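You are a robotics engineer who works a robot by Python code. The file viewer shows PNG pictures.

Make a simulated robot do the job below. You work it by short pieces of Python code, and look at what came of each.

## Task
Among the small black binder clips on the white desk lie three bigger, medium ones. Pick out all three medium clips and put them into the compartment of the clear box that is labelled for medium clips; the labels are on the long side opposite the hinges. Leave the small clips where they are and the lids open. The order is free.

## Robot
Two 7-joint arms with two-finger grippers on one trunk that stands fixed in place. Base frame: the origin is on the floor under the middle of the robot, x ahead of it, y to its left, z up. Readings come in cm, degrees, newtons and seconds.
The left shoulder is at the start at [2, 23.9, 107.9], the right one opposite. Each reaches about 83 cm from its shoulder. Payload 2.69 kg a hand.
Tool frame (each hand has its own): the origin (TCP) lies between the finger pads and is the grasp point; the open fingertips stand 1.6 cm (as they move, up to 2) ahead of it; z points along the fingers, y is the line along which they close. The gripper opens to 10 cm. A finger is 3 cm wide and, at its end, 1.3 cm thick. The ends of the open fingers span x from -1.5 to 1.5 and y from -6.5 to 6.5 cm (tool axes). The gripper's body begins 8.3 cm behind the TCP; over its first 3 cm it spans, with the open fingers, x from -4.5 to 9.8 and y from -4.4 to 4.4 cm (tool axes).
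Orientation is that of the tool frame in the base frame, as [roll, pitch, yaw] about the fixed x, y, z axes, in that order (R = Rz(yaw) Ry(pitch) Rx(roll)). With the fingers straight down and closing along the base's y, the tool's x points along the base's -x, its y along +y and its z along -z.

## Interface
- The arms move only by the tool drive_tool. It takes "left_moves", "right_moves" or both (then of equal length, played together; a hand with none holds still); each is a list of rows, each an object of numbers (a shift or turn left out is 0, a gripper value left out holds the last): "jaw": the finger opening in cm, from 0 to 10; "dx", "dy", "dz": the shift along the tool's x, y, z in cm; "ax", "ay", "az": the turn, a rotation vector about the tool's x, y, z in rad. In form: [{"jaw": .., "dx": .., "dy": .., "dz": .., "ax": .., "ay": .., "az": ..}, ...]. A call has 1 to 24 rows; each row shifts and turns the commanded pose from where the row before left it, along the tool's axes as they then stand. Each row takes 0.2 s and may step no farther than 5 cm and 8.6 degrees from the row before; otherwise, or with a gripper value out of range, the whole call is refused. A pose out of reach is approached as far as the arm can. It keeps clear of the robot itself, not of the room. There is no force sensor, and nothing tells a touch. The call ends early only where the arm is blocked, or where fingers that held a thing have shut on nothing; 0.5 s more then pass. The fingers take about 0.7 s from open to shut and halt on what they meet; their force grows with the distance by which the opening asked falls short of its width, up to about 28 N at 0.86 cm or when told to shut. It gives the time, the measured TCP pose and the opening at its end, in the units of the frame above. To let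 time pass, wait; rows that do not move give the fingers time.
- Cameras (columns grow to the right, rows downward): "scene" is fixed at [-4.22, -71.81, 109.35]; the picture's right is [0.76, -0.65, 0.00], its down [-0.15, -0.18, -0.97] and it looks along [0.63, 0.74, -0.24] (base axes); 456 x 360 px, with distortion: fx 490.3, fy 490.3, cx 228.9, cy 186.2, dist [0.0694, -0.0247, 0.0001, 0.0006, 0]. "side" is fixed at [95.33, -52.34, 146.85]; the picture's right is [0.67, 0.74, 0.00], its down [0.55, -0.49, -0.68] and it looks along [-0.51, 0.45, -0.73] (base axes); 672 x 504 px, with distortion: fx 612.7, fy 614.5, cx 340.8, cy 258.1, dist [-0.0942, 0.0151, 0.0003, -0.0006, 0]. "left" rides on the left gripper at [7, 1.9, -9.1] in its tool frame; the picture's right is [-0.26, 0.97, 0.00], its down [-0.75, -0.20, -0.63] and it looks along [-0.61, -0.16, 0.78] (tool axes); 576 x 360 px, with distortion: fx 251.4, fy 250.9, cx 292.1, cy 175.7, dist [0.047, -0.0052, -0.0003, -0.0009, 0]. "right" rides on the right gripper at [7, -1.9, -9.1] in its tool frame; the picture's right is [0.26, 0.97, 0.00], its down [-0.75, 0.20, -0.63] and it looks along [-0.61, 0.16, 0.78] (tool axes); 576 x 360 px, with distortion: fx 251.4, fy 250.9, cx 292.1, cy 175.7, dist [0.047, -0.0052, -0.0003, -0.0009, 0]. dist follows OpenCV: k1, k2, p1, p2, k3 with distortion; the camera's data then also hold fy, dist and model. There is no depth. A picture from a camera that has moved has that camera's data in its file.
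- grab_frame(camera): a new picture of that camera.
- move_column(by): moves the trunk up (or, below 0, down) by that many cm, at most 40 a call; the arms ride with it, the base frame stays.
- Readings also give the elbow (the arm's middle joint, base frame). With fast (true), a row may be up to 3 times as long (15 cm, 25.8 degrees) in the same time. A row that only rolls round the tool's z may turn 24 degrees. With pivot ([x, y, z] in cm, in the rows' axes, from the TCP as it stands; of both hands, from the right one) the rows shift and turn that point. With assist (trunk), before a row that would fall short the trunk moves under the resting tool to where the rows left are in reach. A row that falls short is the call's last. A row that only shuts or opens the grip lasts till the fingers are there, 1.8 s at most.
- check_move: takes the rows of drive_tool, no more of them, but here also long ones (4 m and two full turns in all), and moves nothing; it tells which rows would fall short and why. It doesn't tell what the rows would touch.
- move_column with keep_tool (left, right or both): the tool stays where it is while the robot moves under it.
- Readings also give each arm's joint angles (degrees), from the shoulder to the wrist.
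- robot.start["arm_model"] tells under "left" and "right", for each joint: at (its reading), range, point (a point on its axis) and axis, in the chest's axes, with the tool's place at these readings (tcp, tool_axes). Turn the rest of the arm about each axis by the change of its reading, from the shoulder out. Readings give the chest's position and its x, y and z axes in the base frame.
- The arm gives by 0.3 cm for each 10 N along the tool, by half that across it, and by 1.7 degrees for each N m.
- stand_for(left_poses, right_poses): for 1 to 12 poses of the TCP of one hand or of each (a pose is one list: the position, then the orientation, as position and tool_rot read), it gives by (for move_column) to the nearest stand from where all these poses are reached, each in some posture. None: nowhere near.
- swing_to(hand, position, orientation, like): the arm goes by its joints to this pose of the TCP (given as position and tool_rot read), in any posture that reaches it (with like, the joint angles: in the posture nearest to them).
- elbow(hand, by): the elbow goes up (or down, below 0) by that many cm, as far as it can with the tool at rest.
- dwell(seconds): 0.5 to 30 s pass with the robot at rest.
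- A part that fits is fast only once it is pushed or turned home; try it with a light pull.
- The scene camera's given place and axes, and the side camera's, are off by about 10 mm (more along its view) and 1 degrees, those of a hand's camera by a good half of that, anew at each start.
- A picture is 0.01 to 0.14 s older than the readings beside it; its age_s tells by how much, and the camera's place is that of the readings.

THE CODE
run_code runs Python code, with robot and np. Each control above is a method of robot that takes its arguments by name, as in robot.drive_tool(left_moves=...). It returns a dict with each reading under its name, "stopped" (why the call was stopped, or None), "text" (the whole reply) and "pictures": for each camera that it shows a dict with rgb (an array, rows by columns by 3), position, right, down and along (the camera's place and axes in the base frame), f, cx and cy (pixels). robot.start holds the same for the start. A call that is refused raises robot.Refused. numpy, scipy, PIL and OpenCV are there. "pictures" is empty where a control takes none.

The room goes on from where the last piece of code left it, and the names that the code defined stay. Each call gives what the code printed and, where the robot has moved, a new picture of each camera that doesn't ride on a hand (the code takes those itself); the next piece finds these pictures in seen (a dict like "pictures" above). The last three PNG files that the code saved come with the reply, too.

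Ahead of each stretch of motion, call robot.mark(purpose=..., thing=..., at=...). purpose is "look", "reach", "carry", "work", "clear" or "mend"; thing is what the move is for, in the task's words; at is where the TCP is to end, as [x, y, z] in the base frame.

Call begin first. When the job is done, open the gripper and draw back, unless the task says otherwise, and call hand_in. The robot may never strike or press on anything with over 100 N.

Request:
begin()

```text
The code runs in /workdir/runs/start0.
time: 0.0
left_position: [43.09, 0.95, 101.87]
left_tool_rot: [179.9, 0.0, -180.0]
left_opening: 9.99
left_joint angles: [121.9, 13.3, 76.5, 90.8, 120.0, 84.8, -107.5]
left_elbow: [29.62, 28.58, 124.03]
right_position: [36.86, -29.13, 108.23]
right_tool_rot: [-180.0, -1.4, 180.0]
right_opening: 10.03
right_joint angles: [171.9, -13.5, -20.5, 111.8, 16.8, -66.4, -26.1]
right_elbow: [9.18, -17.64, 138.9]
trunk travel left (down, up): [-30.6, 38.4]
chest position: [1.89, -0.12, 107.9]
chest axes: [[0.9999, -0.0002, -0.0173], [0.0002, 1.0, 0.0], [0.0173, 0.0, 0.9999]]
at 0 s; pictures: scene, side
```

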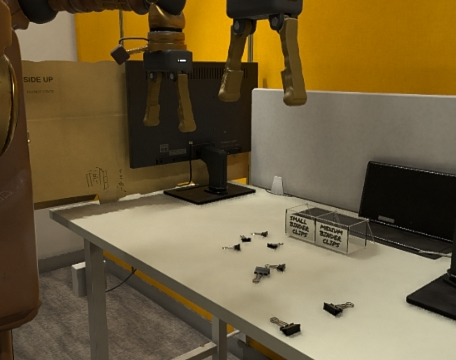

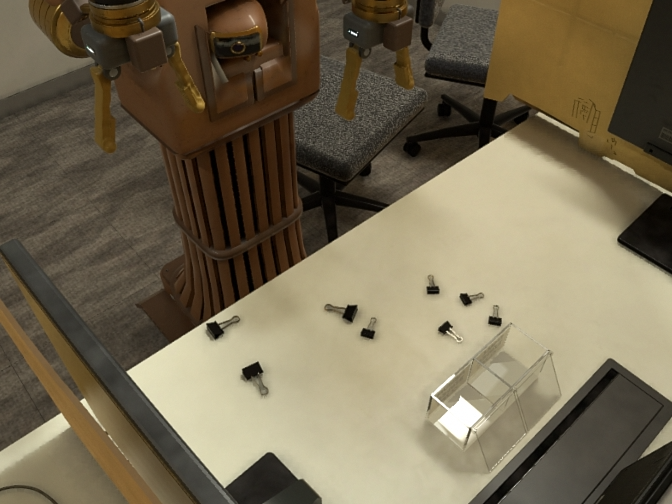

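```python
import numpy as np, cv2
from PIL import Image
print(robot.start.keys())
P={}
for c in ['scene','side','left','right']:
    r=robot.grab_frame(camera=c)
    p=r['pictures'][c]; P[c]=p
    print(c,{k:(v if k!='rgb' else v.shape) for k,v in p.items()})
def save(p,name,s=2,box=None):
    im=Image.fromarray(np.array(p['rgb']).astype(np.uint8))
    if box: im=im.crop(box)
    im=im.resize((int(im.width*s),int(im.height*s)),Image.BICUBIC); im.save(name)
save(P['left'],'l.png');save(P['right'],'r.png');save(P['scene'],'sc.png',4,(200,170,400,360))
print(robot.start['arm_model'])
```

```text
dict_keys(['stopped', 'text', 'time', 'left_position', 'left_tool_rot', 'left_opening', 'left_joint angles', 'left_elbow', 'right_position', 'right_tool_rot', 'right_opening', 'right_joint angles', 'right_elbow', 'trunk travel left (down, up)', 'chest position', 'chest axes', 'pictures', 'arm_model'])
scene {'position': array([ -4.22, -71.81, 109.35]), 'right': array([ 0.7589, -0.6512,  0.    ]), 'down': array([-0.1532, -0.1785, -0.9719]), 'along': array([ 0.6329,  0.7376, -0.2352]), 'f': 490.3, 'cx': 228.9, 'cy': 186.2, 'fy': 490.3, 'dist': array([ 0.0694, -0.0247,  0.0001,  0.0006,  0.    ]), 'model': 'radial', 'age_s': 0.119, 'rgb': (360, 456, 3)}
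side {'position': array([ 95.33, -52.34, 146.85]), 'right': array([0.6684, 0.7438, 0.    ]), 'down': array([ 0.5457, -0.4903, -0.6796]), 'along': array([-0.5055,  0.4542, -0.7336]), 'f': 612.7, 'cx': 340.8, 'cy': 258.1, 'fy': 614.5, 'dist': array([-0.0942,  0.0151,  0.0003, -0.0006,  0.    ]), 'model': 'radial', 'age_s': 0.118, 'rgb': (504, 672, 3)}
left {'position': array([ 36.05,   2.83, 111.26]), 'right': array([0.2572, 0.9664, 0.0013]), 'down': array([ 0.751 , -0.2007,  0.629 ]), 'along': array([ 0.6081, -0.1607, -0.7774]), 'f': 251.4, 'cx': 292.1, 'cy': 175.7, 'fy': 250.9, 'dist': array([ 0.047 , -0.0052, -0.0003, -0.0009,  0.    ]), 'model': 'radial', 'age_s': 0.111, 'rgb': (360, 576, 3)}
right {'position': array([ 30.05, -31.06, 117.52]), 'right': array([-0.2569,  0.9665,  0.008 ]), 'down': array([0.7647, 0.1982, 0.6132]), 'along': array([ 0.591 ,  0.1636, -0.79  ]), 'f': 251.4, 'cx': 292.1, 'cy': 175.7, 'fy': 250.9, 'dist': array([ 0.047 , -0.0052, -0.0003, -0.0009,  0.    ]), 'model': 'radial', 'age_s': 0.121, 'rgb': (360, 576, 3)}
{'left': {'at': [121.92, 13.34, 76.49, 90.83, 120.03, 84.77, -107.52], 'range': [[-66.0, 170.0], [-23.0, 147.0], [-147.0, 147.0], [2.0, 144.0], [-164.0, 164.0], [-115.0, 115.0], [-172.0, 172.0]], 'point': [[0.14, 16.98, 0.04], [0.14, 23.88, 0.04], [8.04, 26.12, 5.16], [27.41, 28.52, 16.87], [32.72, 20.13, 17.65], [38.86, 0.91, 15.99], [39.06, 0.92, 10.49]], 'axis': [[0.0, -1.0, 0.0], [-0.5433, 0.0, 0.8395], [-0.8169, -0.2308, -0.5286], [0.483, 0.2273, -0.8456], [-0.3034, 0.9493, 0.0819], [0.9528, 0.3016, 0.0336], [-0.0348, -0.0013, 0.9994]], 'slides': [False, False, False, False, False, False, False], 'tcp': [39.58, 0.94, -4.5], 'tool_axes': [[-0.9994, -0.0006, -0.0348], [-0.0007, 1.0, 0.0012], [0.0348, 0.0013, -0.9994]]}, 'right': {'at':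 [171.91, -13.49, -20.53, 111.8, 16.79, -66.4, -26.09], 'range': [[-66.0, 170.0], [-23.0, 147.0], [-147.0, 147.0], [2.0, 144.0], [-164.0, 164.0], [-115.0, 115.0], [-172.0, 172.0]], 'point': [[0.14, -16.98, 0.04], [0.14, -23.88, 0.04], [1.3, -21.62, 9.38], [6.79, -17.36, 31.05], [16.03, -20.94, 29.95], [32.78, -29.1, 22.05], [32.85, -29.1, 16.55]], 'axis': [[0.0, -1.0, 0.0], [0.9923, 0.0, -0.1236], [0.1202, 0.2334, 0.9649], [0.321, 0.9106, -0.2602], [0.8276, -0.4033, -0.3904], [-0.4403, -0.8978, -0.0059], [0.0123, 0.0006, -0.9999]], 'slides': [False, False, False, False, False, False, False], 'tcp': [33.03, -29.09, 1.55], 'tool_axes': [[-0.9999, 0.0006, -0.0123], [0.0006, 1.0, 0.0006], [0.0123, 0.0006, -0.9999]]}}
at 0 s; pictures: l.png, r.png, sc.png
```

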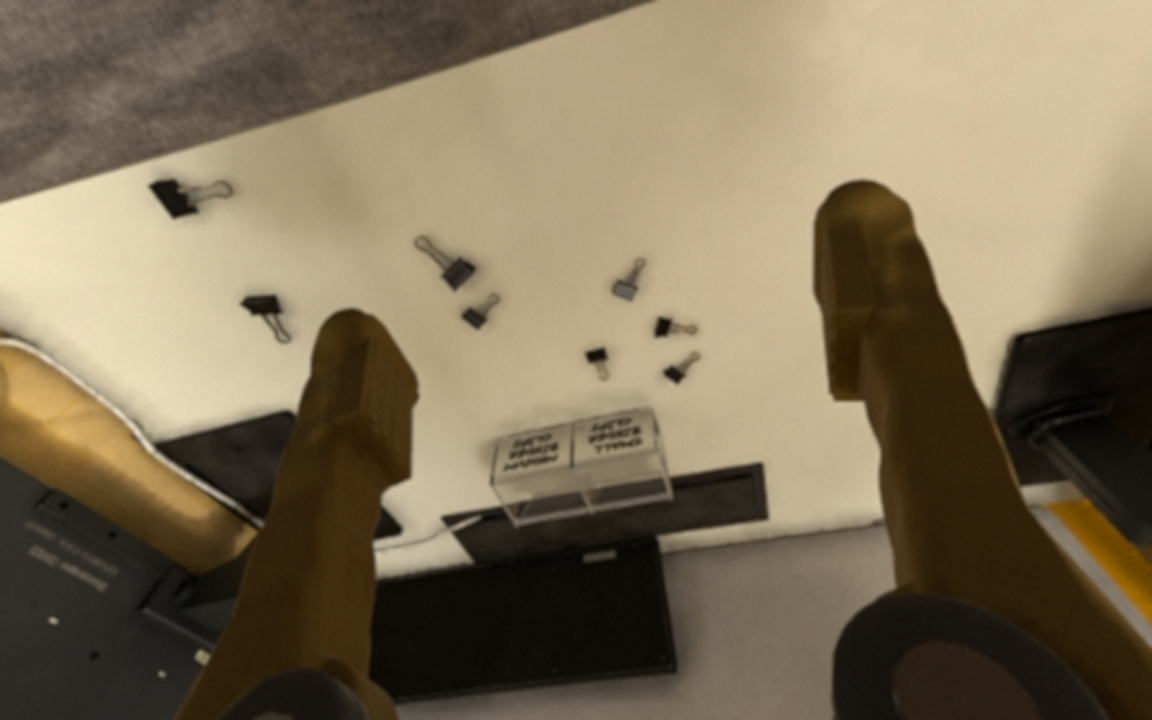

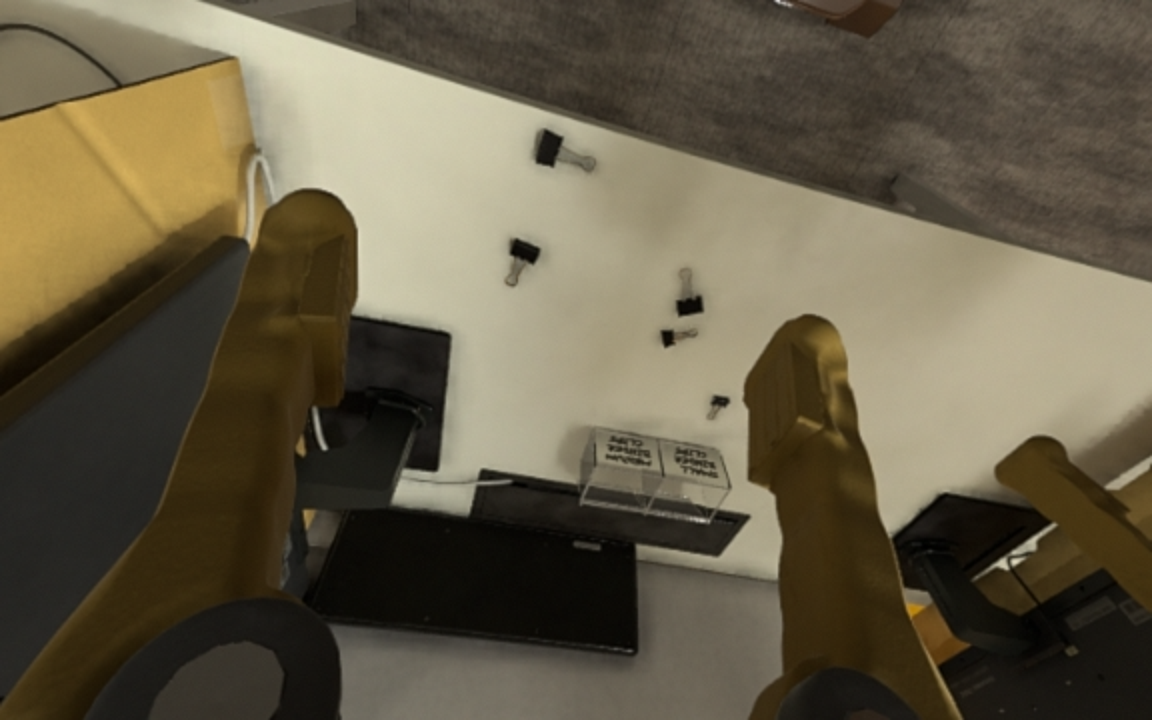

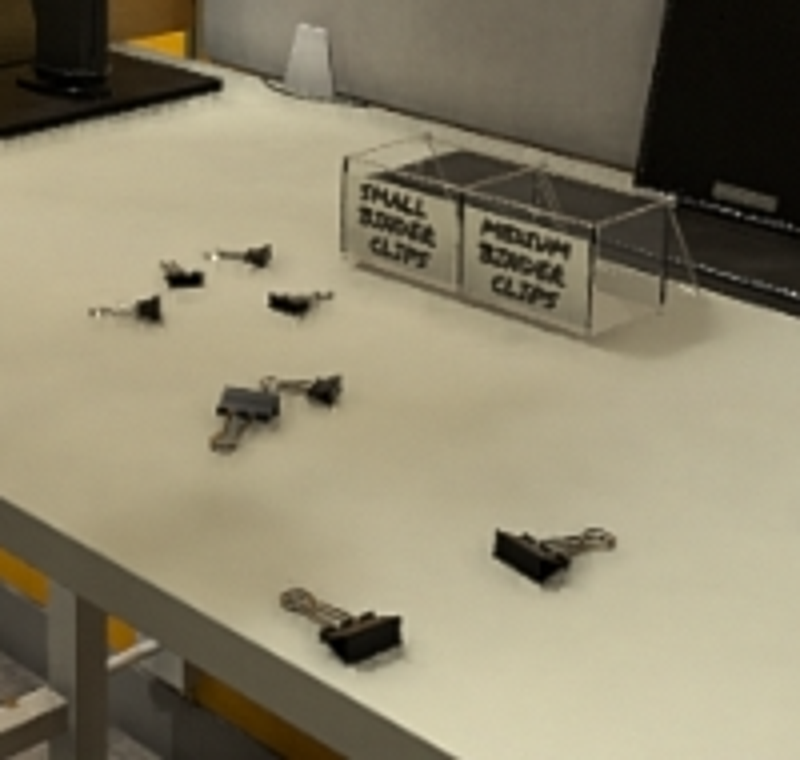

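```python
save(P['side'],'s1.png',4,(190,260,400,410))
save(P['side'],'s2.png',5,(400,260,590,490))
save(P['right'],'r1.png',6,(240,50,390,280))
```

```text
at 0 s; pictures: s1.png, s2.png, r1.png
```

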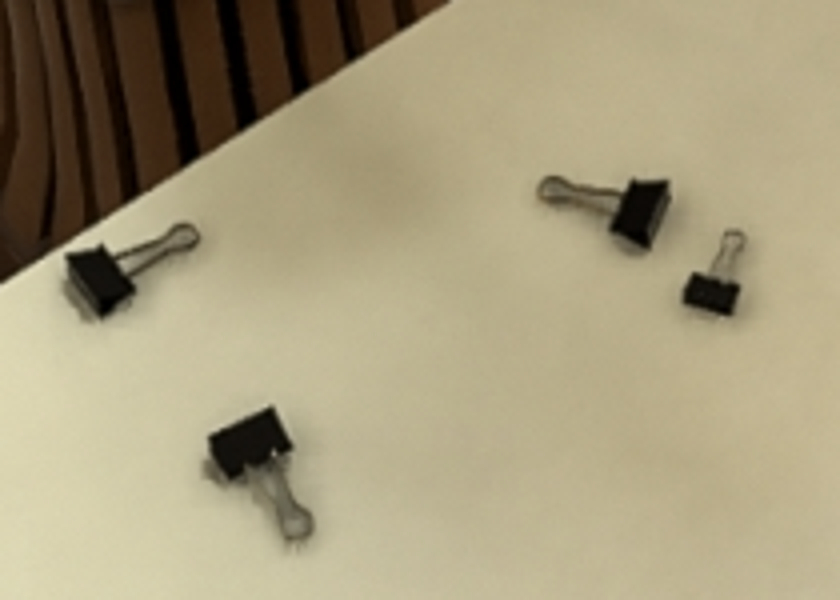

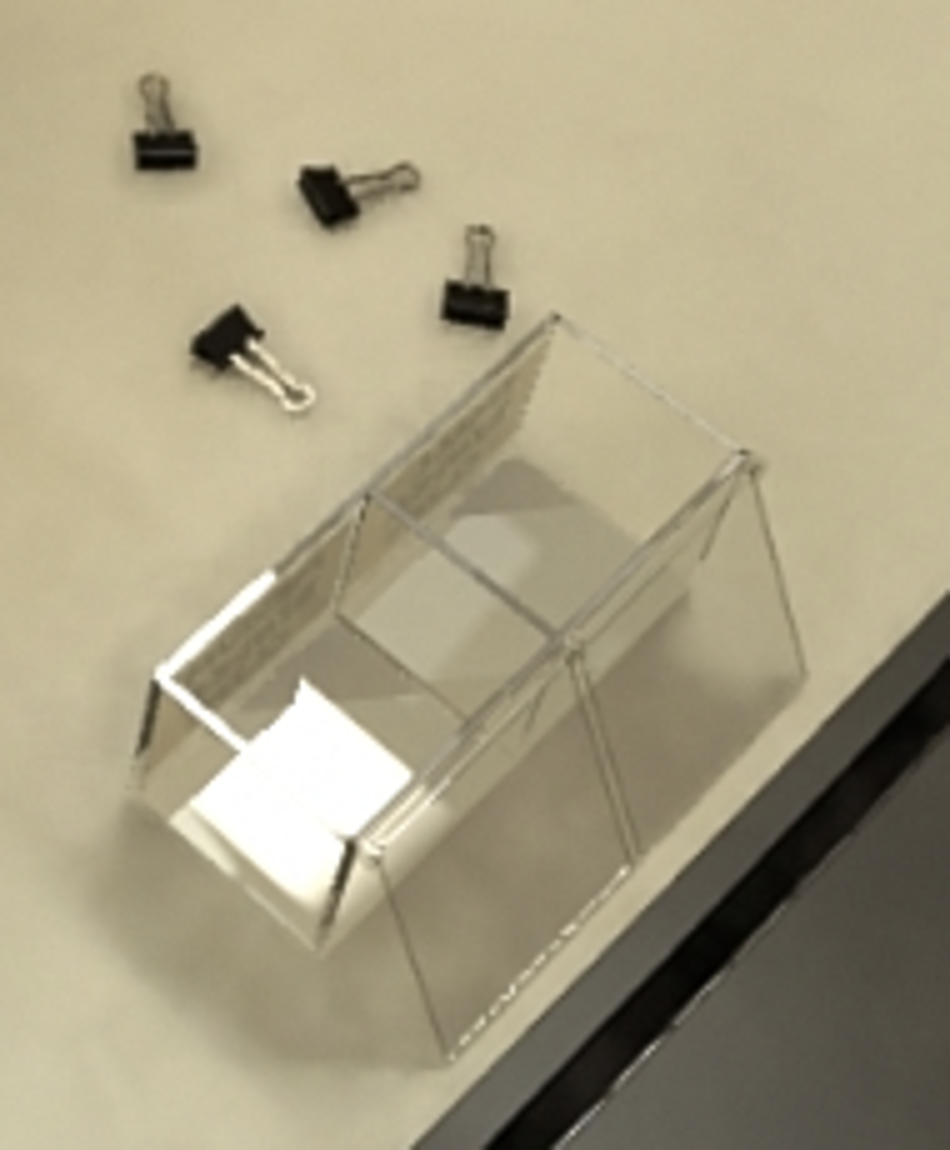

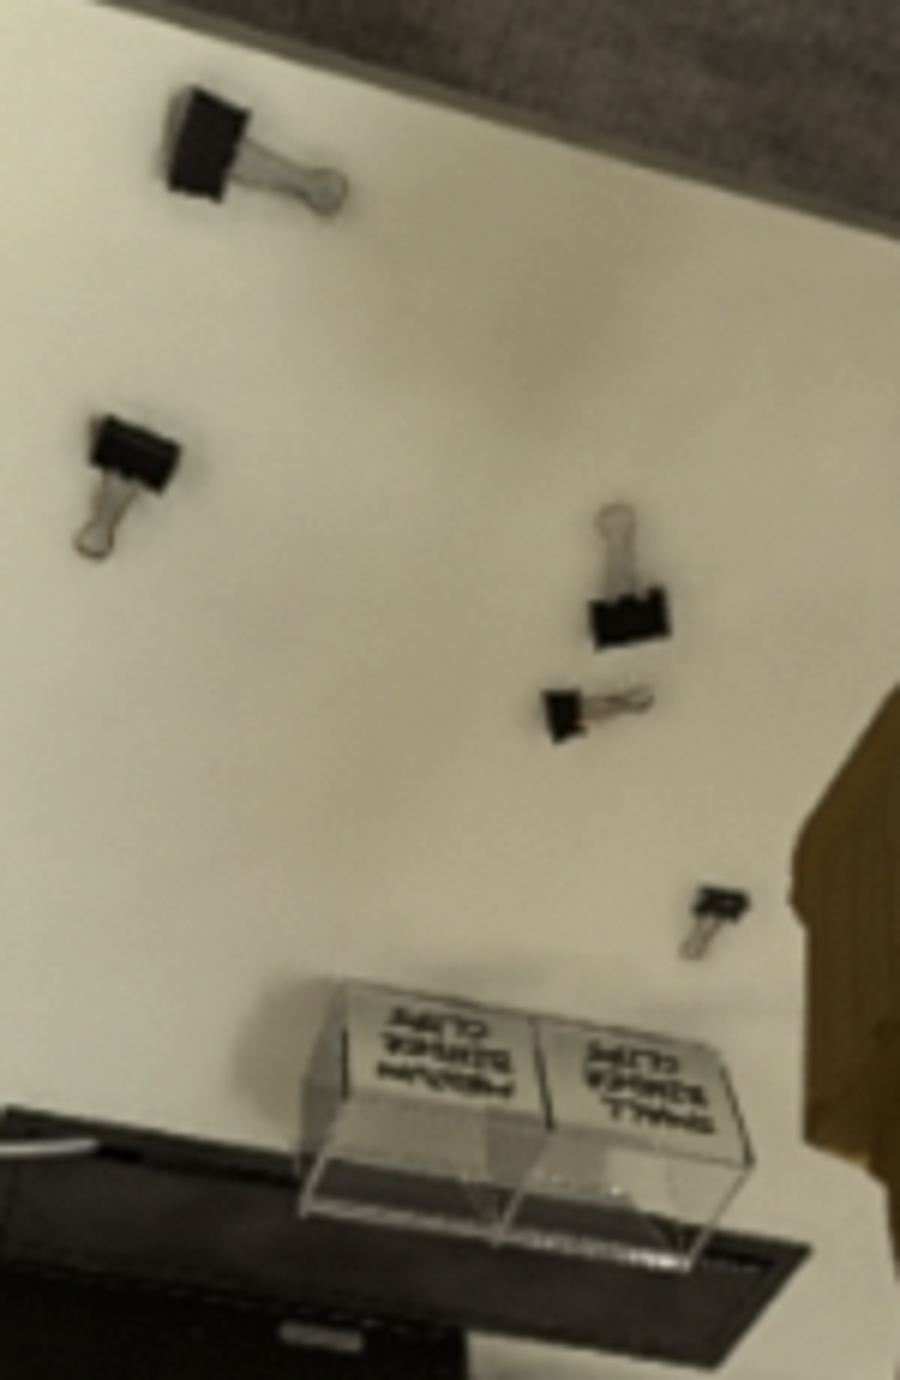

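```python
from scipy.spatial.transform import Rotation as Rot
from scipy.optimize import least_squares
def camR(p): return np.array([p['right'],p['down'],p['along']]).T
def proj(p,X,d=np.zeros(6)):
    R=camR(p)@Rot.from_rotvec(d[3:]).as_matrix(); t=np.array(p['position'])+camR(p)@d[:3]
    Xc=(np.atleast_2d(X)-t)@R
    K=np.array([[p['f'],0,p['cx']],[0,p['fy'],p['cy']],[0,0,1.]])
    return cv2.projectPoints(Xc.astype(float),np.zeros(3),np.zeros(3),K,np.array(p['dist'],float))[0].reshape(-1,2)
def ray(p,uv,d=np.zeros(6)):
    K=np.array([[p['f'],0,p['cx']],[0,p['fy'],p['cy']],[0,0,1.]])
    n=cv2.undistortPoints(np.array([[uv]],float),K,np.array(p['dist'],float)).ravel()
    R=camR(p)@Rot.from_rotvec(d[3:]).as_matrix(); t=np.array(p['position'])+camR(p)@d[:3]
    v=R@np.array([n[0],n[1],1]); return t,v/np.linalg.norm(v)
def onz(p,uv,z,d=np.zeros(6)):
    t,v=ray(p,uv,d); return t+v*(z-t[2])/v[2]
def cv(s,x0,y0,D): return {k:(x0+(u+.5)/s-.5,y0+(v+.5)/s-.5) for k,(u,v) in D.items()}
O={}
O['side']={**cv(4,190,260,dict(A=(100,281),Al=(181,238),B=(250,442),Bl=(295,524),C=(641,213),Cl=(555,189),s1=(711,294),s1l=(733,242))),
 **cv(5,400,260,dict(s2=(165,151),s3=(328,195),s4=(476,305),s5=(227,337),s5l=(297,397),FR=(160,675),FM=(369,494),FL=(556,317),BL=(746,456),BM=(560,640),BR=(354,842),bFR=(135,790)))}
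O['right']=cv(6,240,50,dict(A=(207,143),Al=(325,191),B=(135,453),Bl=(95,540),C=(630,620),Cl=(616,523),s1=(564,714),s1l=(638,697),s5=(721,903),s5l=(695,945),FR=(347,1098),FM=(551,1129),FL=(751,1162),BL=(690,1265),BM=(498,1240),BR=(303,1212),bFR=(345,983)))
O['scene']=cv(4,200,170,dict(A=(362,637),Al=(296,600),B=(530,556),Bl=(598,540),C=(248,404),Cl=(225,440),s1=(324,390),s5=(288,302),s2=(148,309),s3=(185,277),s4=(258,256),FR=(594,226),FM=(461,190),FL=(345,157),BL=(430,135),BM=(545,165),BR=(670,199),bFR=(590,333)))
O['left']=cv(2,0,0,dict(A=(173,198),Al=(222,188),B=(261,304),Bl=(283,336),C=(458,272),Cl=(423,243),s1=(474,317),s1l=(493,299),s2=(625,289),s3=(662,327),s4=(675,374),s5=(596,356),FR=(492,484),FM=(572,467),FL=(660,447),BL=(672,498),BM=(590,512),BR=(516,526)))
names=sorted({k for c in O for k in O[c]})
def tri(obs):
    A=np.zeros((3,3));b=np.zeros(3)
    for t,v in obs:
        M=np.eye(3)-np.outer(v,v);A+=M;b+=M@t
    return np.linalg.solve(A,b)
cams=['scene','side','left','right']
views=[(c,P[c],O[c]) for c in cams]
def BA(views,verbose=True):
    names=sorted({k for _,_,o in views for k in o})
    names=[n for n in names if sum(n in o for _,_,o in views)>=2]
    X0=np.array([tri([ray(p,o[n]) for c,p,o in views if n in o]) for n in names])
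    def res(x):
        D={c:x[6*i:6*i+6] for i,c in enumerate(cams)}; X=x[24:].reshape(-1,3); r=[]
        for c in cams:
            k=1 if c in('scene','side') else .55
            r+=list(D[c][:3]/(k*np.array([.6,.6,1.0])))+list(D[c][3:]/(k*np.radians(.65)))
        for c,p,o in views:
            idx=[i for i,n in enumerate(names) if n in o]
            r+=list(((proj(p,X[idx],D[c])-np.array([o[names[i]] for i in idx]))/.6).ravel())
        return np.array(r)
    s=least_squares(res,np.r_[np.zeros(24),X0.ravel()],loss='soft_l1')
    D={c:s.x[6*i:6*i+6] for i,c in enumerate(cams)}; X=dict(zip(names,s.x[24:].reshape(-1,3)))
    cov=np.linalg.inv(s.jac.T@s.jac); sd=np.sqrt(np.diag(cov))[24:].reshape(-1,3)
    if verbose:
        print('rms',np.sqrt(np.mean(s.fun[24:]**2))*.6)
        for c in cams: print(c,D[c][:3].round(2),np.degrees(D[c][3:]).round(2))
        for i,n in enumerate(names): print(n,X[n].round(2),X0[i].round(2),sd[i].round(2))
    return D,X
D,X=BA(views)
```

```text
rms 0.3520764309450542
scene [-0.32  0.06 -1.86] [ 0.66 -0.12 -0.61]
side [ 0.16 -0.54 -0.28] [ 0.31 -0.15 -0.37]
left [-0.19  0.1   0.93] [ 0.44 -0.66  0.55]
right [0.15 0.02 0.18] [-0.01  0.43 -0.42]
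A [ 42.64 -30.15  74.3 ] [ 42.9  -30.43  73.82] [0.4  0.44 0.55]
Al [ 42.97 -26.6   74.11] [ 43.23 -26.89  73.57] [0.4  0.43 0.55]
B [ 52.08 -30.17  74.44] [ 52.45 -30.47  73.87] [0.42 0.45 0.55]
BL [79.44 -0.88 80.64] [80.54 -0.65 79.65] [0.6  0.53 0.61]
BM [79.58 -9.17 80.73] [80.56 -9.14 79.83] [0.59 0.49 0.58]
BR [ 79.71 -17.25  80.69] [ 80.6  -17.34  79.93] [0.58 0.48 0.57]
Bl [ 55.6  -30.81  74.2 ] [ 56.   -31.11  73.61] [0.44 0.46 0.56]
C [ 53.62 -13.04  74.55] [ 54.16 -13.15  73.69] [0.44 0.43 0.58]
Cl [ 50.55 -14.69  74.29] [ 51.02 -14.85  73.46] [0.42 0.43 0.58]
FL [72.94 -0.67 80.11] [73.9  -0.48 79.11] [0.55 0.5  0.6 ]
FM [73.2  -9.03 80.11] [74.03 -9.04 79.28] [0.54 0.47 0.57]
FR [ 73.29 -17.22  80.27] [ 74.06 -17.38  79.51] [0.53 0.46 0.55]
bFR [ 73.35 -17.27  74.57] [ 73.73 -17.57  73.61] [0.54 0.48 0.61]
s1 [ 58.05 -13.62  74.37] [ 58.66 -13.73  73.49] [0.45 0.44 0.59]
s1l [ 56.81 -11.34  74.3 ] [ 57.47 -11.48  73.45] [0.45 0.44 0.59]
s2 [58.78 -0.31 74.41] [59.43 -0.11 73.23] [0.48 0.48 0.63]
s3 [63.42  1.99 74.56] [64.16  2.29 73.34] [0.51 0.51 0.64]
s4 [69.18  2.16 74.52] [69.99  2.51 73.3 ] [0.55 0.53 0.65]
s5 [64.98 -4.42 74.58] [65.77 -4.33 73.54] [0.51 0.48 0.62]
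s5l [67.67 -4.21 74.17] [68.31 -4.69 73.64] [0.52 0.5  0.65]
at 0 s; pictures: none, as the robot has not moved
```

```python
def Rtool(xdir_deg,tilt_deg):
    # tool x horizontal heading xdir; tilt>0: fingers lean toward +x heading
    a=np.radians(xdir_deg);t=np.radians(tilt_deg)
    h=np.array([np.cos(a),np.sin(a),0]);k=np.array([0,0,1.])
    z=np.sin(t)*h-np.cos(t)*k;x=np.cos(t)*h+np.sin(t)*k
    return np.array([x,np.cross(z,x),z]).T
def rpy(R): return [float(v) for v in Rot.from_matrix(R).as_euler('xyz',degrees=True)]
def Rrpy(e): return Rot.from_euler('xyz',e,degrees=True).as_matrix()
for t in [25,30,35,38,40,42,45,48,52,56]:
    r=robot.stand_for(right_poses=[[76.2,-13.15,80.0]+rpy(Rtool(181,-t))])
    print(t,r['text'])
for n,h in [('A',85),('B',170),('C',208)]:
  for t in [-20,0,15,25]:
    r=robot.stand_for(right_poses=[[float(X[n][0]),float(X[n][1]),75.8]+rpy(Rtool(h,t))])
    print(n,t,r['text'])
print('monitor base',onz(P['side'],(270,453),74.5,D['side']),onz(P['right'],(225,166),74.5,D['right']),onz(P['right'],(219,235),74.5,D['right']))
print('cardboard',onz(P['right'],(118,29),73.6,D['right']))
print('mon',ray(P['side'],(14,240),D['side']),ray(P['right'],(122,119),D['right']))
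for z in [85,100,110,115,120]:
    print(z,onz(P['side'],(14,240),z,D['side']),onz(P['side'],(200,500),z,D['side']),onz(P['right'],(122,119),z,D['right']))
save(P['scene'],'a.png',5,(110,0,320,140))
save(P['side'],'b.png',4,(60,0,440,170))
```

```text
25 by: None
30 by: None
35 by: None
38 by: None
40 by: None
42 by: None
45 by: None
48 by: None
52 by: -20.0
56 by: -10.0
A -20 by: 0.0
A 0 by: 0.0
A 15 by: 0.0
A 25 by: 0.0
B -20 by: 0.0
B 0 by: -10.0
B 15 by: -10.0
B 25 by: None
C -20 by: 0.0
C 0 by: -10.0
C 15 by: -10.0
C 25 by: None
monitor base [ 63.61047179 -35.74860148  74.5       ] [ 63.28892697 -35.78695745  74.5       ] [ 86.03897349 -34.80174903  74.5       ]
cardboard [ 43.03686848 -53.48067122  73.6       ]
mon (array([ 95.28484985, -52.08900534, 147.4218438 ]), array([-0.78051685,  0.05241819, -0.6229332 ])) (array([ 30.12986355, -30.88706026, 117.38997763]), array([ 0.48993894, -0.41960881, -0.76412583]))
85 [ 17.07212844 -46.83637188  85.        ] [ 67.57387295 -46.75726752  85.        ] [ 50.89753146 -48.67355495  85.        ]
100 [ 35.86668416 -48.0985823  100.        ] [ 74.23283443 -48.03848676 100.        ] [ 41.27989534 -40.43651869 100.        ]
110 [ 48.39638797 -48.94005592 110.        ] [ 78.67214209 -48.89263292 110.        ] [ 34.86813793 -34.94516118 110.        ]
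115 [ 54.66123987 -49.36079273 115.        ] [ 80.89179591 -49.319706   115.        ] [ 31.66225923 -32.19948242 115.        ]
120 [ 60.92609178 -49.78152954 120.        ] [ 83.11144974 -49.74677908 120.        ] [ 28.45638052 -29.45380367 120.        ]
at 0 s; pictures: scene, side, a.png, b.png
```

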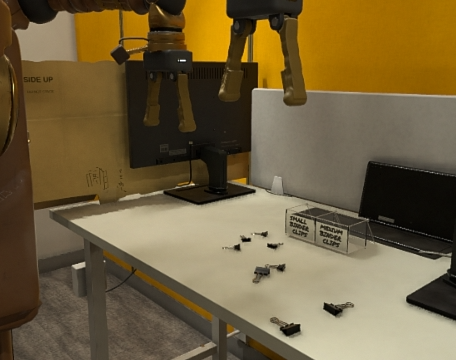

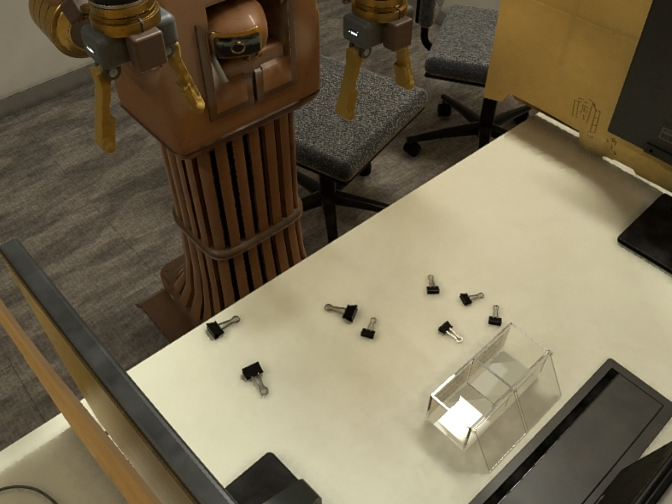

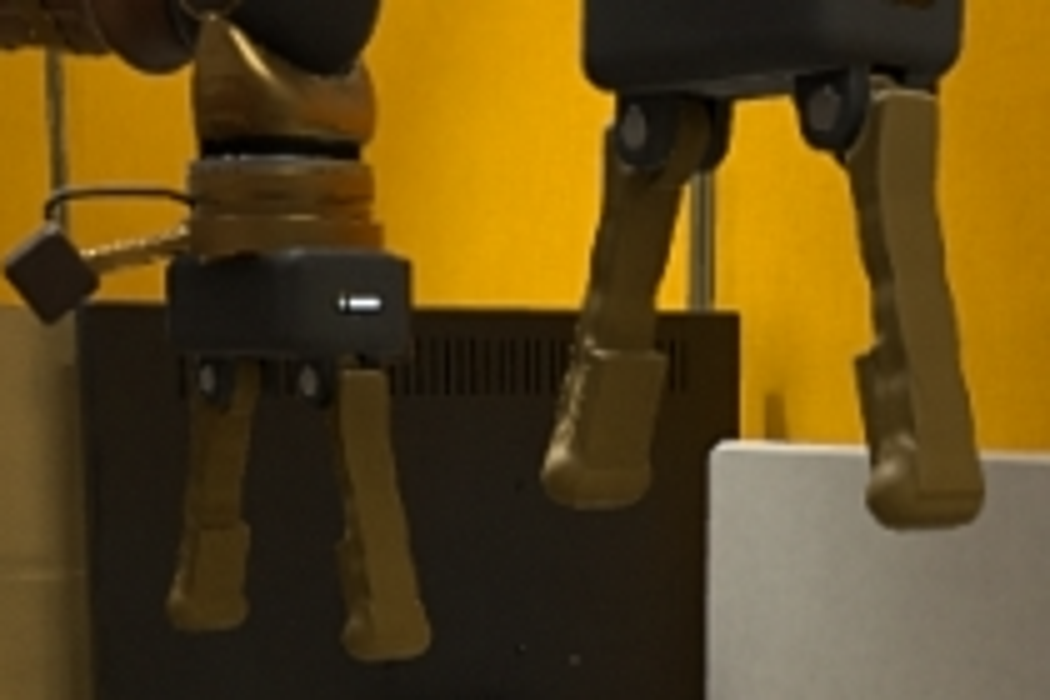

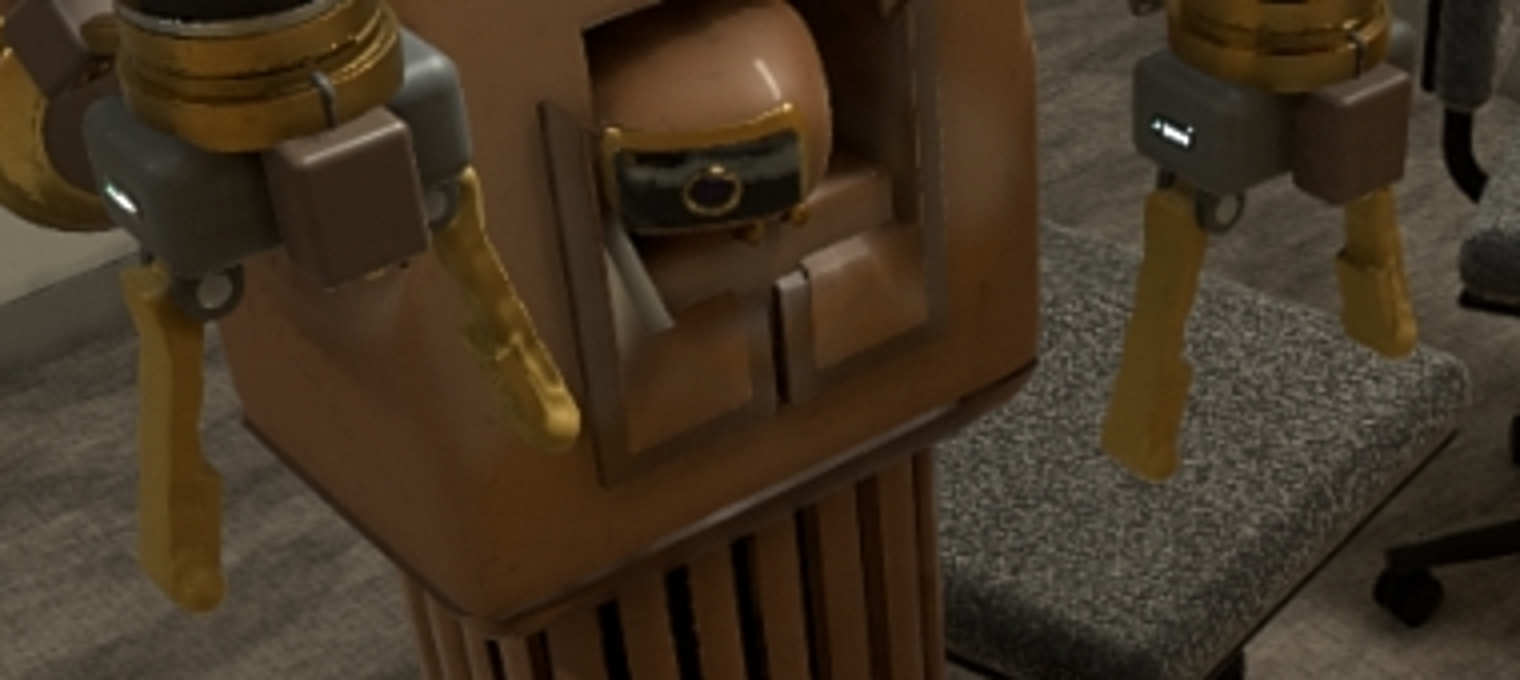

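```python
AM=robot.start['arm_model']['right']
def state():
    return robot.grab_frame(camera='right')
S=state(); print(S['text'])
def fk(q,S=robot.start):
    R=np.eye(3);t=np.zeros(3);pts=[]
    for i in range(7):
        p=np.array(AM['point'][i]);a=np.array(AM['axis'][i]);a=a/np.linalg.norm(a)
        pts.append(R@p+t)
        Ri=Rot.from_rotvec(a*np.radians(q[i]-AM['at'][i])).as_matrix()
        t=t+R@(p-Ri@p);R=R@Ri
    C=np.array(S['chest axes']).T;c=np.array(S['chest position'])
    return C@(R@np.array(AM['tcp'])+t)+c, C@R@np.array(AM['tool_axes']).T,[C@p+c for p in pts]
q0=np.array(robot.start['right_joint angles'])
print(fk(q0)[0])
for e in [2,10,20,30,40,50]:
    q=q0.copy();q[3]=e;pts=fk(q)[2];print(e,np.linalg.norm(pts[5]-pts[1]))
print(np.linalg.norm(fk(q0)[0]-fk(q0)[2][5]))
def row(p0,R0,p1,R1,jaw=None):
    d=R0.T@(np.array(p1)-p0);a=Rot.from_matrix(R0.T@R1).as_rotvec()
    r=dict(dx=float(d[0]),dy=float(d[1]),dz=float(d[2]),ax=float(a[0]),ay=float(a[1]),az=float(a[2]))
    if jaw is not None:r['jaw']=float(jaw)
    return r
p0=np.array(robot.start['right_position']);R0=Rrpy(robot.start['right_tool_rot'])
for t in [38,40,42,44,46,48,50]:
    r=robot.check_move(right_moves=[row(p0,R0,[76.2,-13.15,80+14],Rtool(181,-t))])
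    print(t,r['text'])
```

```text
taken
[ 34.9421683  -29.19616803 108.86917667]
2 62.09801808179941
10 62.28426812205867
20 62.091068744174834
30 61.42606953736172
40 60.29435564704794
50 58.70458472614359
20.50254461041547
38 every row is in reach
40 every row is in reach
42 every row is in reach
44 every row is in reach
46 every row is in reach
48 every row is in reach
50 every row is in reach
at 0 s; pictures: scene, side
```

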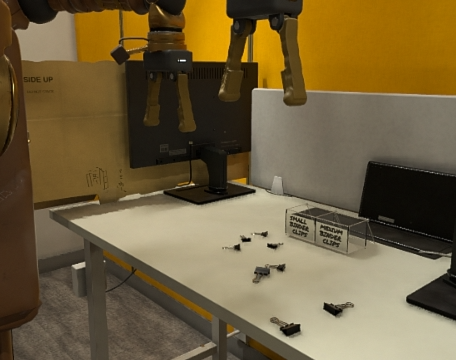

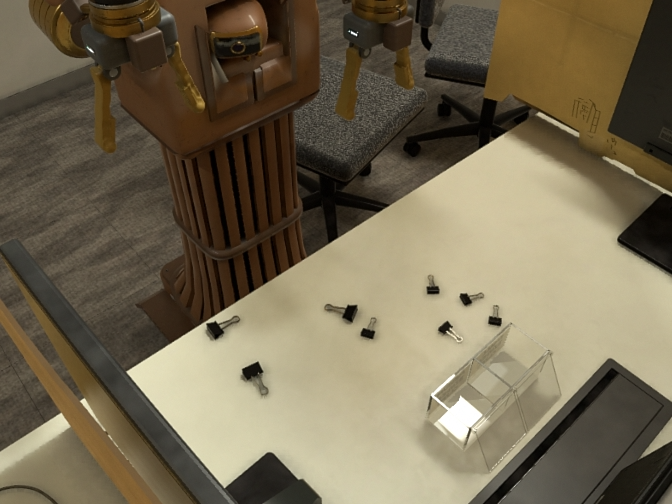

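```python
for t in [26,28,30,32,34,36]:
    r=robot.check_move(right_moves=[row(p0,R0,[76.2,-13.15,80+12],Rtool(181,-t))])
    print(t,r['text'])
print(r.keys())
def draw(p,d,pts,name,s,box,lines=[]):
    im=Image.fromarray(np.array(p['rgb']).astype(np.uint8)).crop(box)
    im=np.array(im.resize((int(im.width*s),int(im.height*s)),Image.BICUBIC))
    f=lambda X:[tuple(int(round(v)) for v in ((uv-np.array(box[:2])+.5)*s-.5)) for uv in proj(p,np.array(X,float),d)]
    if len(pts):
        for uv in f(pts): cv2.circle(im,uv,3,(255,0,0),-1)
    for L in lines:
        u=f(L)
        for a,b in zip(u[:-1],u[1:]): cv2.line(im,a,b,(0,255,0),1,cv2.LINE_AA)
    Image.fromarray(im).save(name)
L=[]
for h in ['left','right']:
    pp=np.array(robot.start[h+'_position']);RR=Rrpy(robot.start[h+'_tool_rot'])
    for sg in (1,-1):
        L.append([pp+RR@np.array(v) for v in [(-1.5,sg*6.5,1.6),(1.5,sg*6.5,1.6),(1.5,sg*5.2,1.6),(-1.5,sg*5.2,1.6),(-1.5,sg*6.5,1.6)]])
draw(P['scene'],D['scene'],[],'a.png',5,(110,0,320,140),L)
draw(P['side'],D['side'],[],'b.png',4,(60,0,440,170),L)
draw(P['right'],D['right'],[p0],'c.png',3,(100,60,460,300),L[2:])
```

```text
26 right hand would fall short: row 1 (row 1: the arm is stretched; short by 5.1 cm and 3.0 degrees; no clear posture reaches the last pose from here; with assist the robot looks for a place from which the rows are in reach)
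28 right hand would fall short: row 1 (row 1: the arm is stretched; short by 4.2 cm and 3.0 degrees; no clear posture reaches the last pose from here; it does with the tool turned by [0.0, -30.0, 0.0] degrees about the base axes; with assist the robot looks for a place from which the rows are in reach)
30 right hand would fall short: row 1 (row 1: the arm is stretched; short by 3.3 cm and 2.0 degrees; no clear posture reaches the last pose from here; it does with the tool turned by [1.0, -30.0, 0.0] degrees about the base axes; with assist the robot looks for a place from which the rows are in reach)
32 right hand would fall short: row 1 (row 1: the arm is stretched; short by 2.4 cm and 2.0 degrees; no clear posture reaches the last pose from here; it does with the tool turned by [1.0, -30.0, 0.0] degrees about the base axes; with assist the robot looks for a place from which the rows are in reach)
34 right hand would fall short: row 1 (row 1: the arm is stretched; short by 1.6 cm and 1.0 degrees; no clear posture reaches the last pose from here; it does with the tool turned by [1.0, -30.0, 0.0] degrees about the base axes; with assist the robot looks for a place from which the rows are in reach)
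36 right hand would fall short: row 1 (row 1: the arm is stretched; short by 0.6 cm and 0.0 degrees; no clear posture reaches the last pose from here; it does with the tool turned by [1.0, -30.0, 0.0] degrees about the base axes; with assist the robot looks for a place from which the rows are in reach)
dict_keys(['stopped', 'text', 'right hand would fall short', 'pictures'])
at 0 s; pictures: scene, side, a.png, b.png, c.png
```

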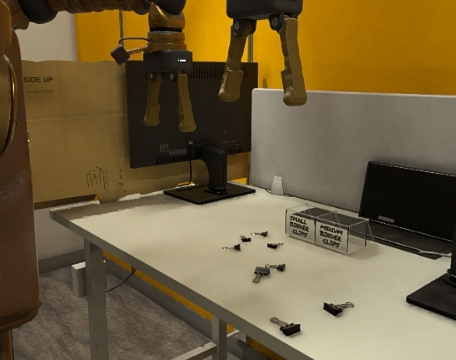

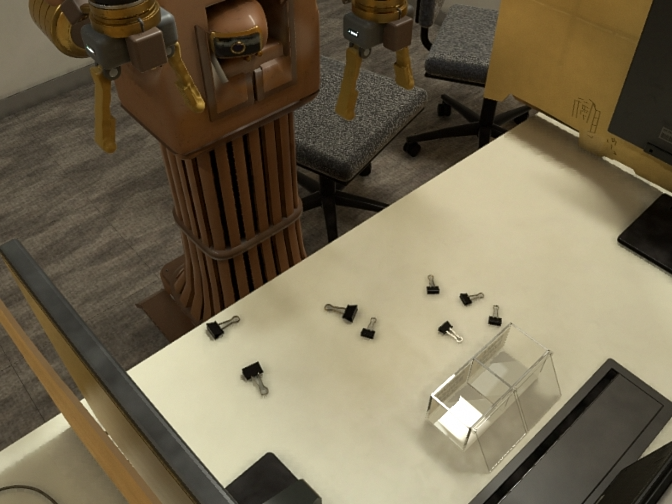

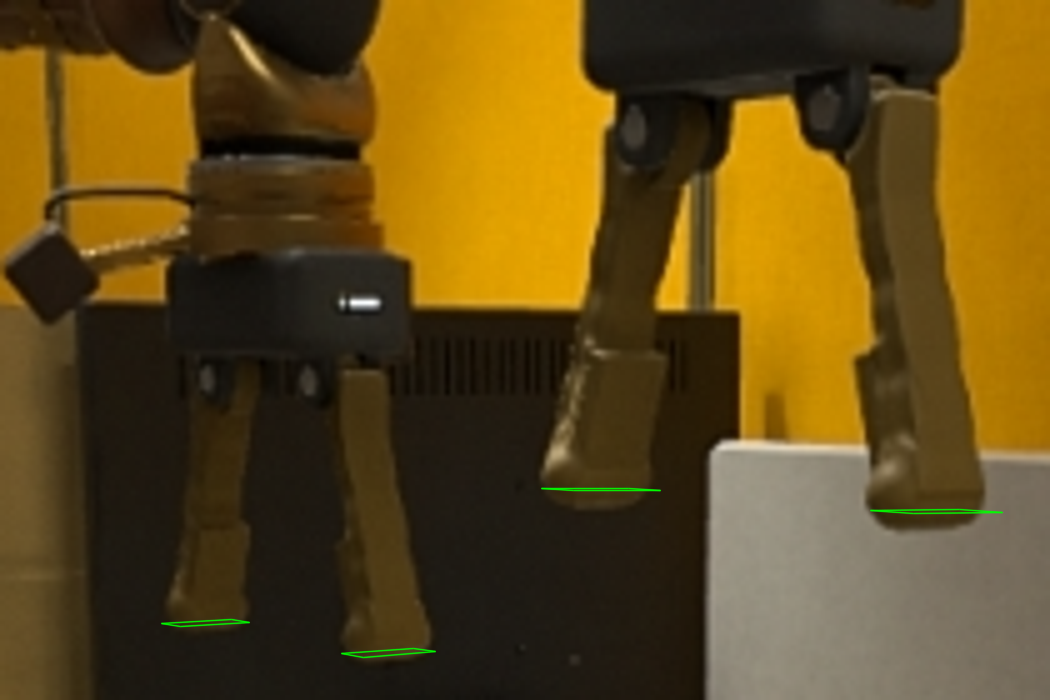

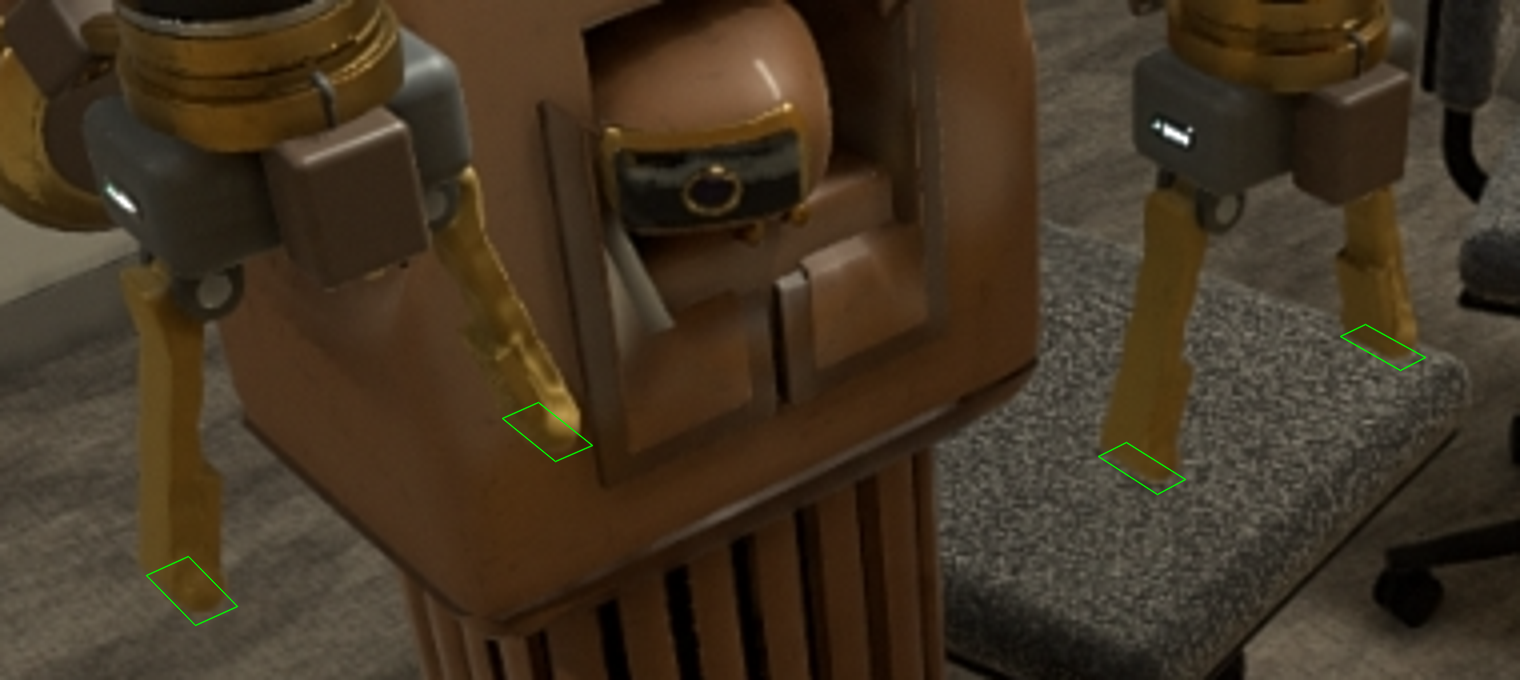

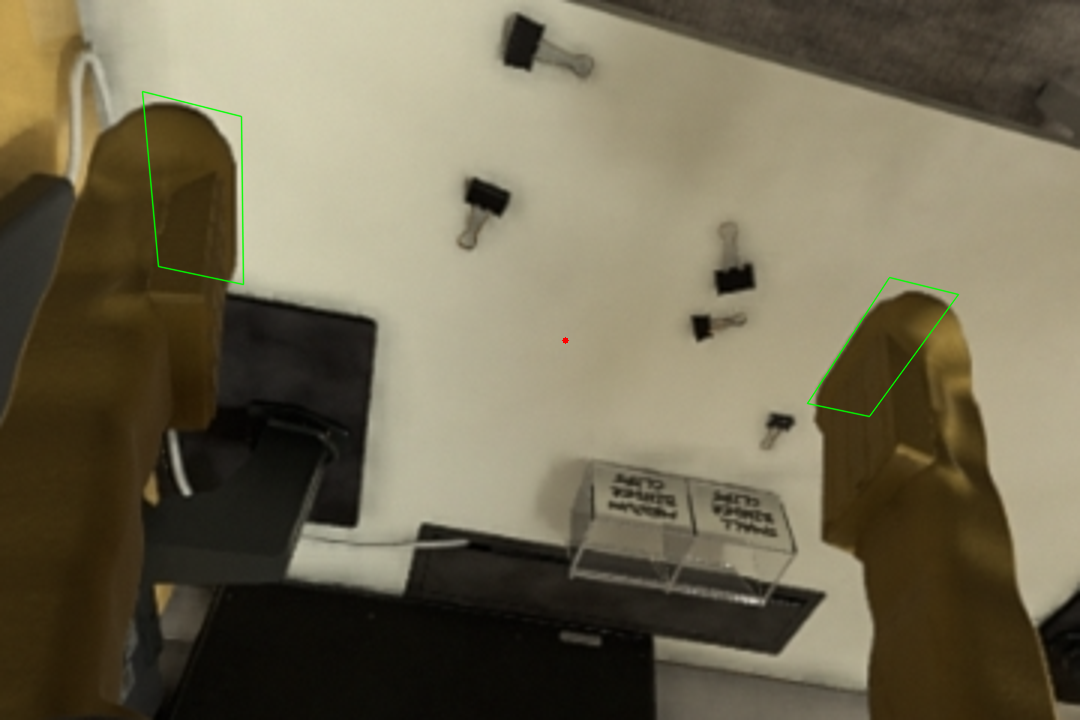

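```python
from scipy.spatial.transform import Slerp
from math import comb
ST=robot.start
def pose(): return np.array(ST['right_position'],float),Rrpy(ST['right_tool_rot'])
def plan(p1,R1,jaw=None,via=(),n=None,rwin=(0,1),jwin=(0,1),vmax=4.0,start=None,show=False):
    p0,R0=start or pose()
    C=np.array([p0,*via,p1],float);m=len(C)-1
    u=np.linspace(0,1,400)
    Pp=sum(comb(m,i)*((1-u)**(m-i)*u**i)[:,None]*C[i] for i in range(m+1))
    f=np.clip((u-rwin[0])/(rwin[1]-rwin[0]),0,1)
    rv=Rot.from_matrix(R0.T@R1).as_rotvec();ang=np.degrees(np.linalg.norm(rv))
    c=np.r_[0,np.cumsum(np.maximum(np.linalg.norm(np.diff(Pp,axis=0),axis=1)/vmax,np.diff(f)*ang/8.2)+1e-9)]
    def W(n):
        i=np.arange(n);return np.minimum(1,np.minimum(i+1,n-i)/2.5)
    if n is None:
        n=2
        while W(n).sum()<c[-1]: n+=1
    w=W(n);s=np.cumsum(w)/w.sum()*c[-1];us=np.interp(s,c,u)
    rows=[];pp,RR=p0,R0;j0=ST['right_opening']
    for x in us:
        p=np.array([np.interp(x,u,Pp[:,k]) for k in range(3)]);R=R0@Rot.from_rotvec(rv*np.interp(x,u,f)).as_matrix()
        j=jaw if (jaw is not None and x>=jwin[0]) else None
        rows.append(row(pp,RR,p,R,j));pp,RR=p,R
        if show: print(p.round(1),np.round(rpy(R)),j,'cam',(p+R@np.array([9.8,-1.9,-8.3])).round(1))
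    return rows
def go(rows):
    global ST
    c=robot.check_move(right_moves=rows)
    if 'every row' not in c['text']:
        print('NOT RUN',c['text']);return False
    ST=robot.drive_tool(right_moves=rows)
    print({k:ST[k] for k in ['stopped','time','right_position','right_tool_rot','right_opening','right_joint angles','right_elbow','chest position']})
    return ST['stopped'] is None
def snap(c='right'): return robot.grab_frame(camera=c)['pictures'][c]
pre=[42.6,-30.2,81.5]
robot.mark(purpose='reach',thing='medium binder clip',at=[42.6,-30.2,76.0])
ST=robot.move_column(by=-12)
print(ST['text'])
H1=snap()
go(plan(pre,Rtool(85,0),jaw=5.5,jwin=(.3,1),via=[[42,-30,88]]))
H2=snap();L2=snap('left')
save(H1,'a.png');save(H2,'b.png');save(L2,'c.png')
```

```text
time: 2.0
left_position: [43.05, 1.05, 89.99]
left_tool_rot: [179.9, 0.0, -180.0]
left_opening: 9.99
left_joint angles: [122.1, 13.4, 76.2, 90.5, 120.2, 84.8, -108.0]
left_elbow: [29.62, 28.53, 112.34]
right_position: [36.78, -29.07, 96.23]
right_tool_rot: [-180.0, -1.4, 180.0]
right_opening: 10.03
right_joint angles: [171.6, -13.4, -20.5, 111.3, 16.7, -66.6, -25.9]
right_elbow: [9.29, -17.56, 126.76]
trunk travel left (down, up): [-18.6, 50.4]
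chest position: [1.61, -0.02, 95.73]
chest axes: [[0.9999, -0.0002, -0.0172], [0.0002, 1.0, 0.0], [0.0172, 0.0, 0.9999]]
{'stopped': None, 'time': 6.1, 'right_position': [42.43, -30.27, 81.62], 'right_tool_rot': [179.9, 0.2, 85.1], 'right_opening': 5.51, 'right_joint angles': [148.6, -12.8, -22.0, 111.7, 31.6, -45.3, 58.7], 'right_elbow': [20.65, -17.73, 121.54], 'chest position': [1.62, -0.02, 95.75]}
at 6 s; pictures: scene, side, a.png, b.png, c.png
```

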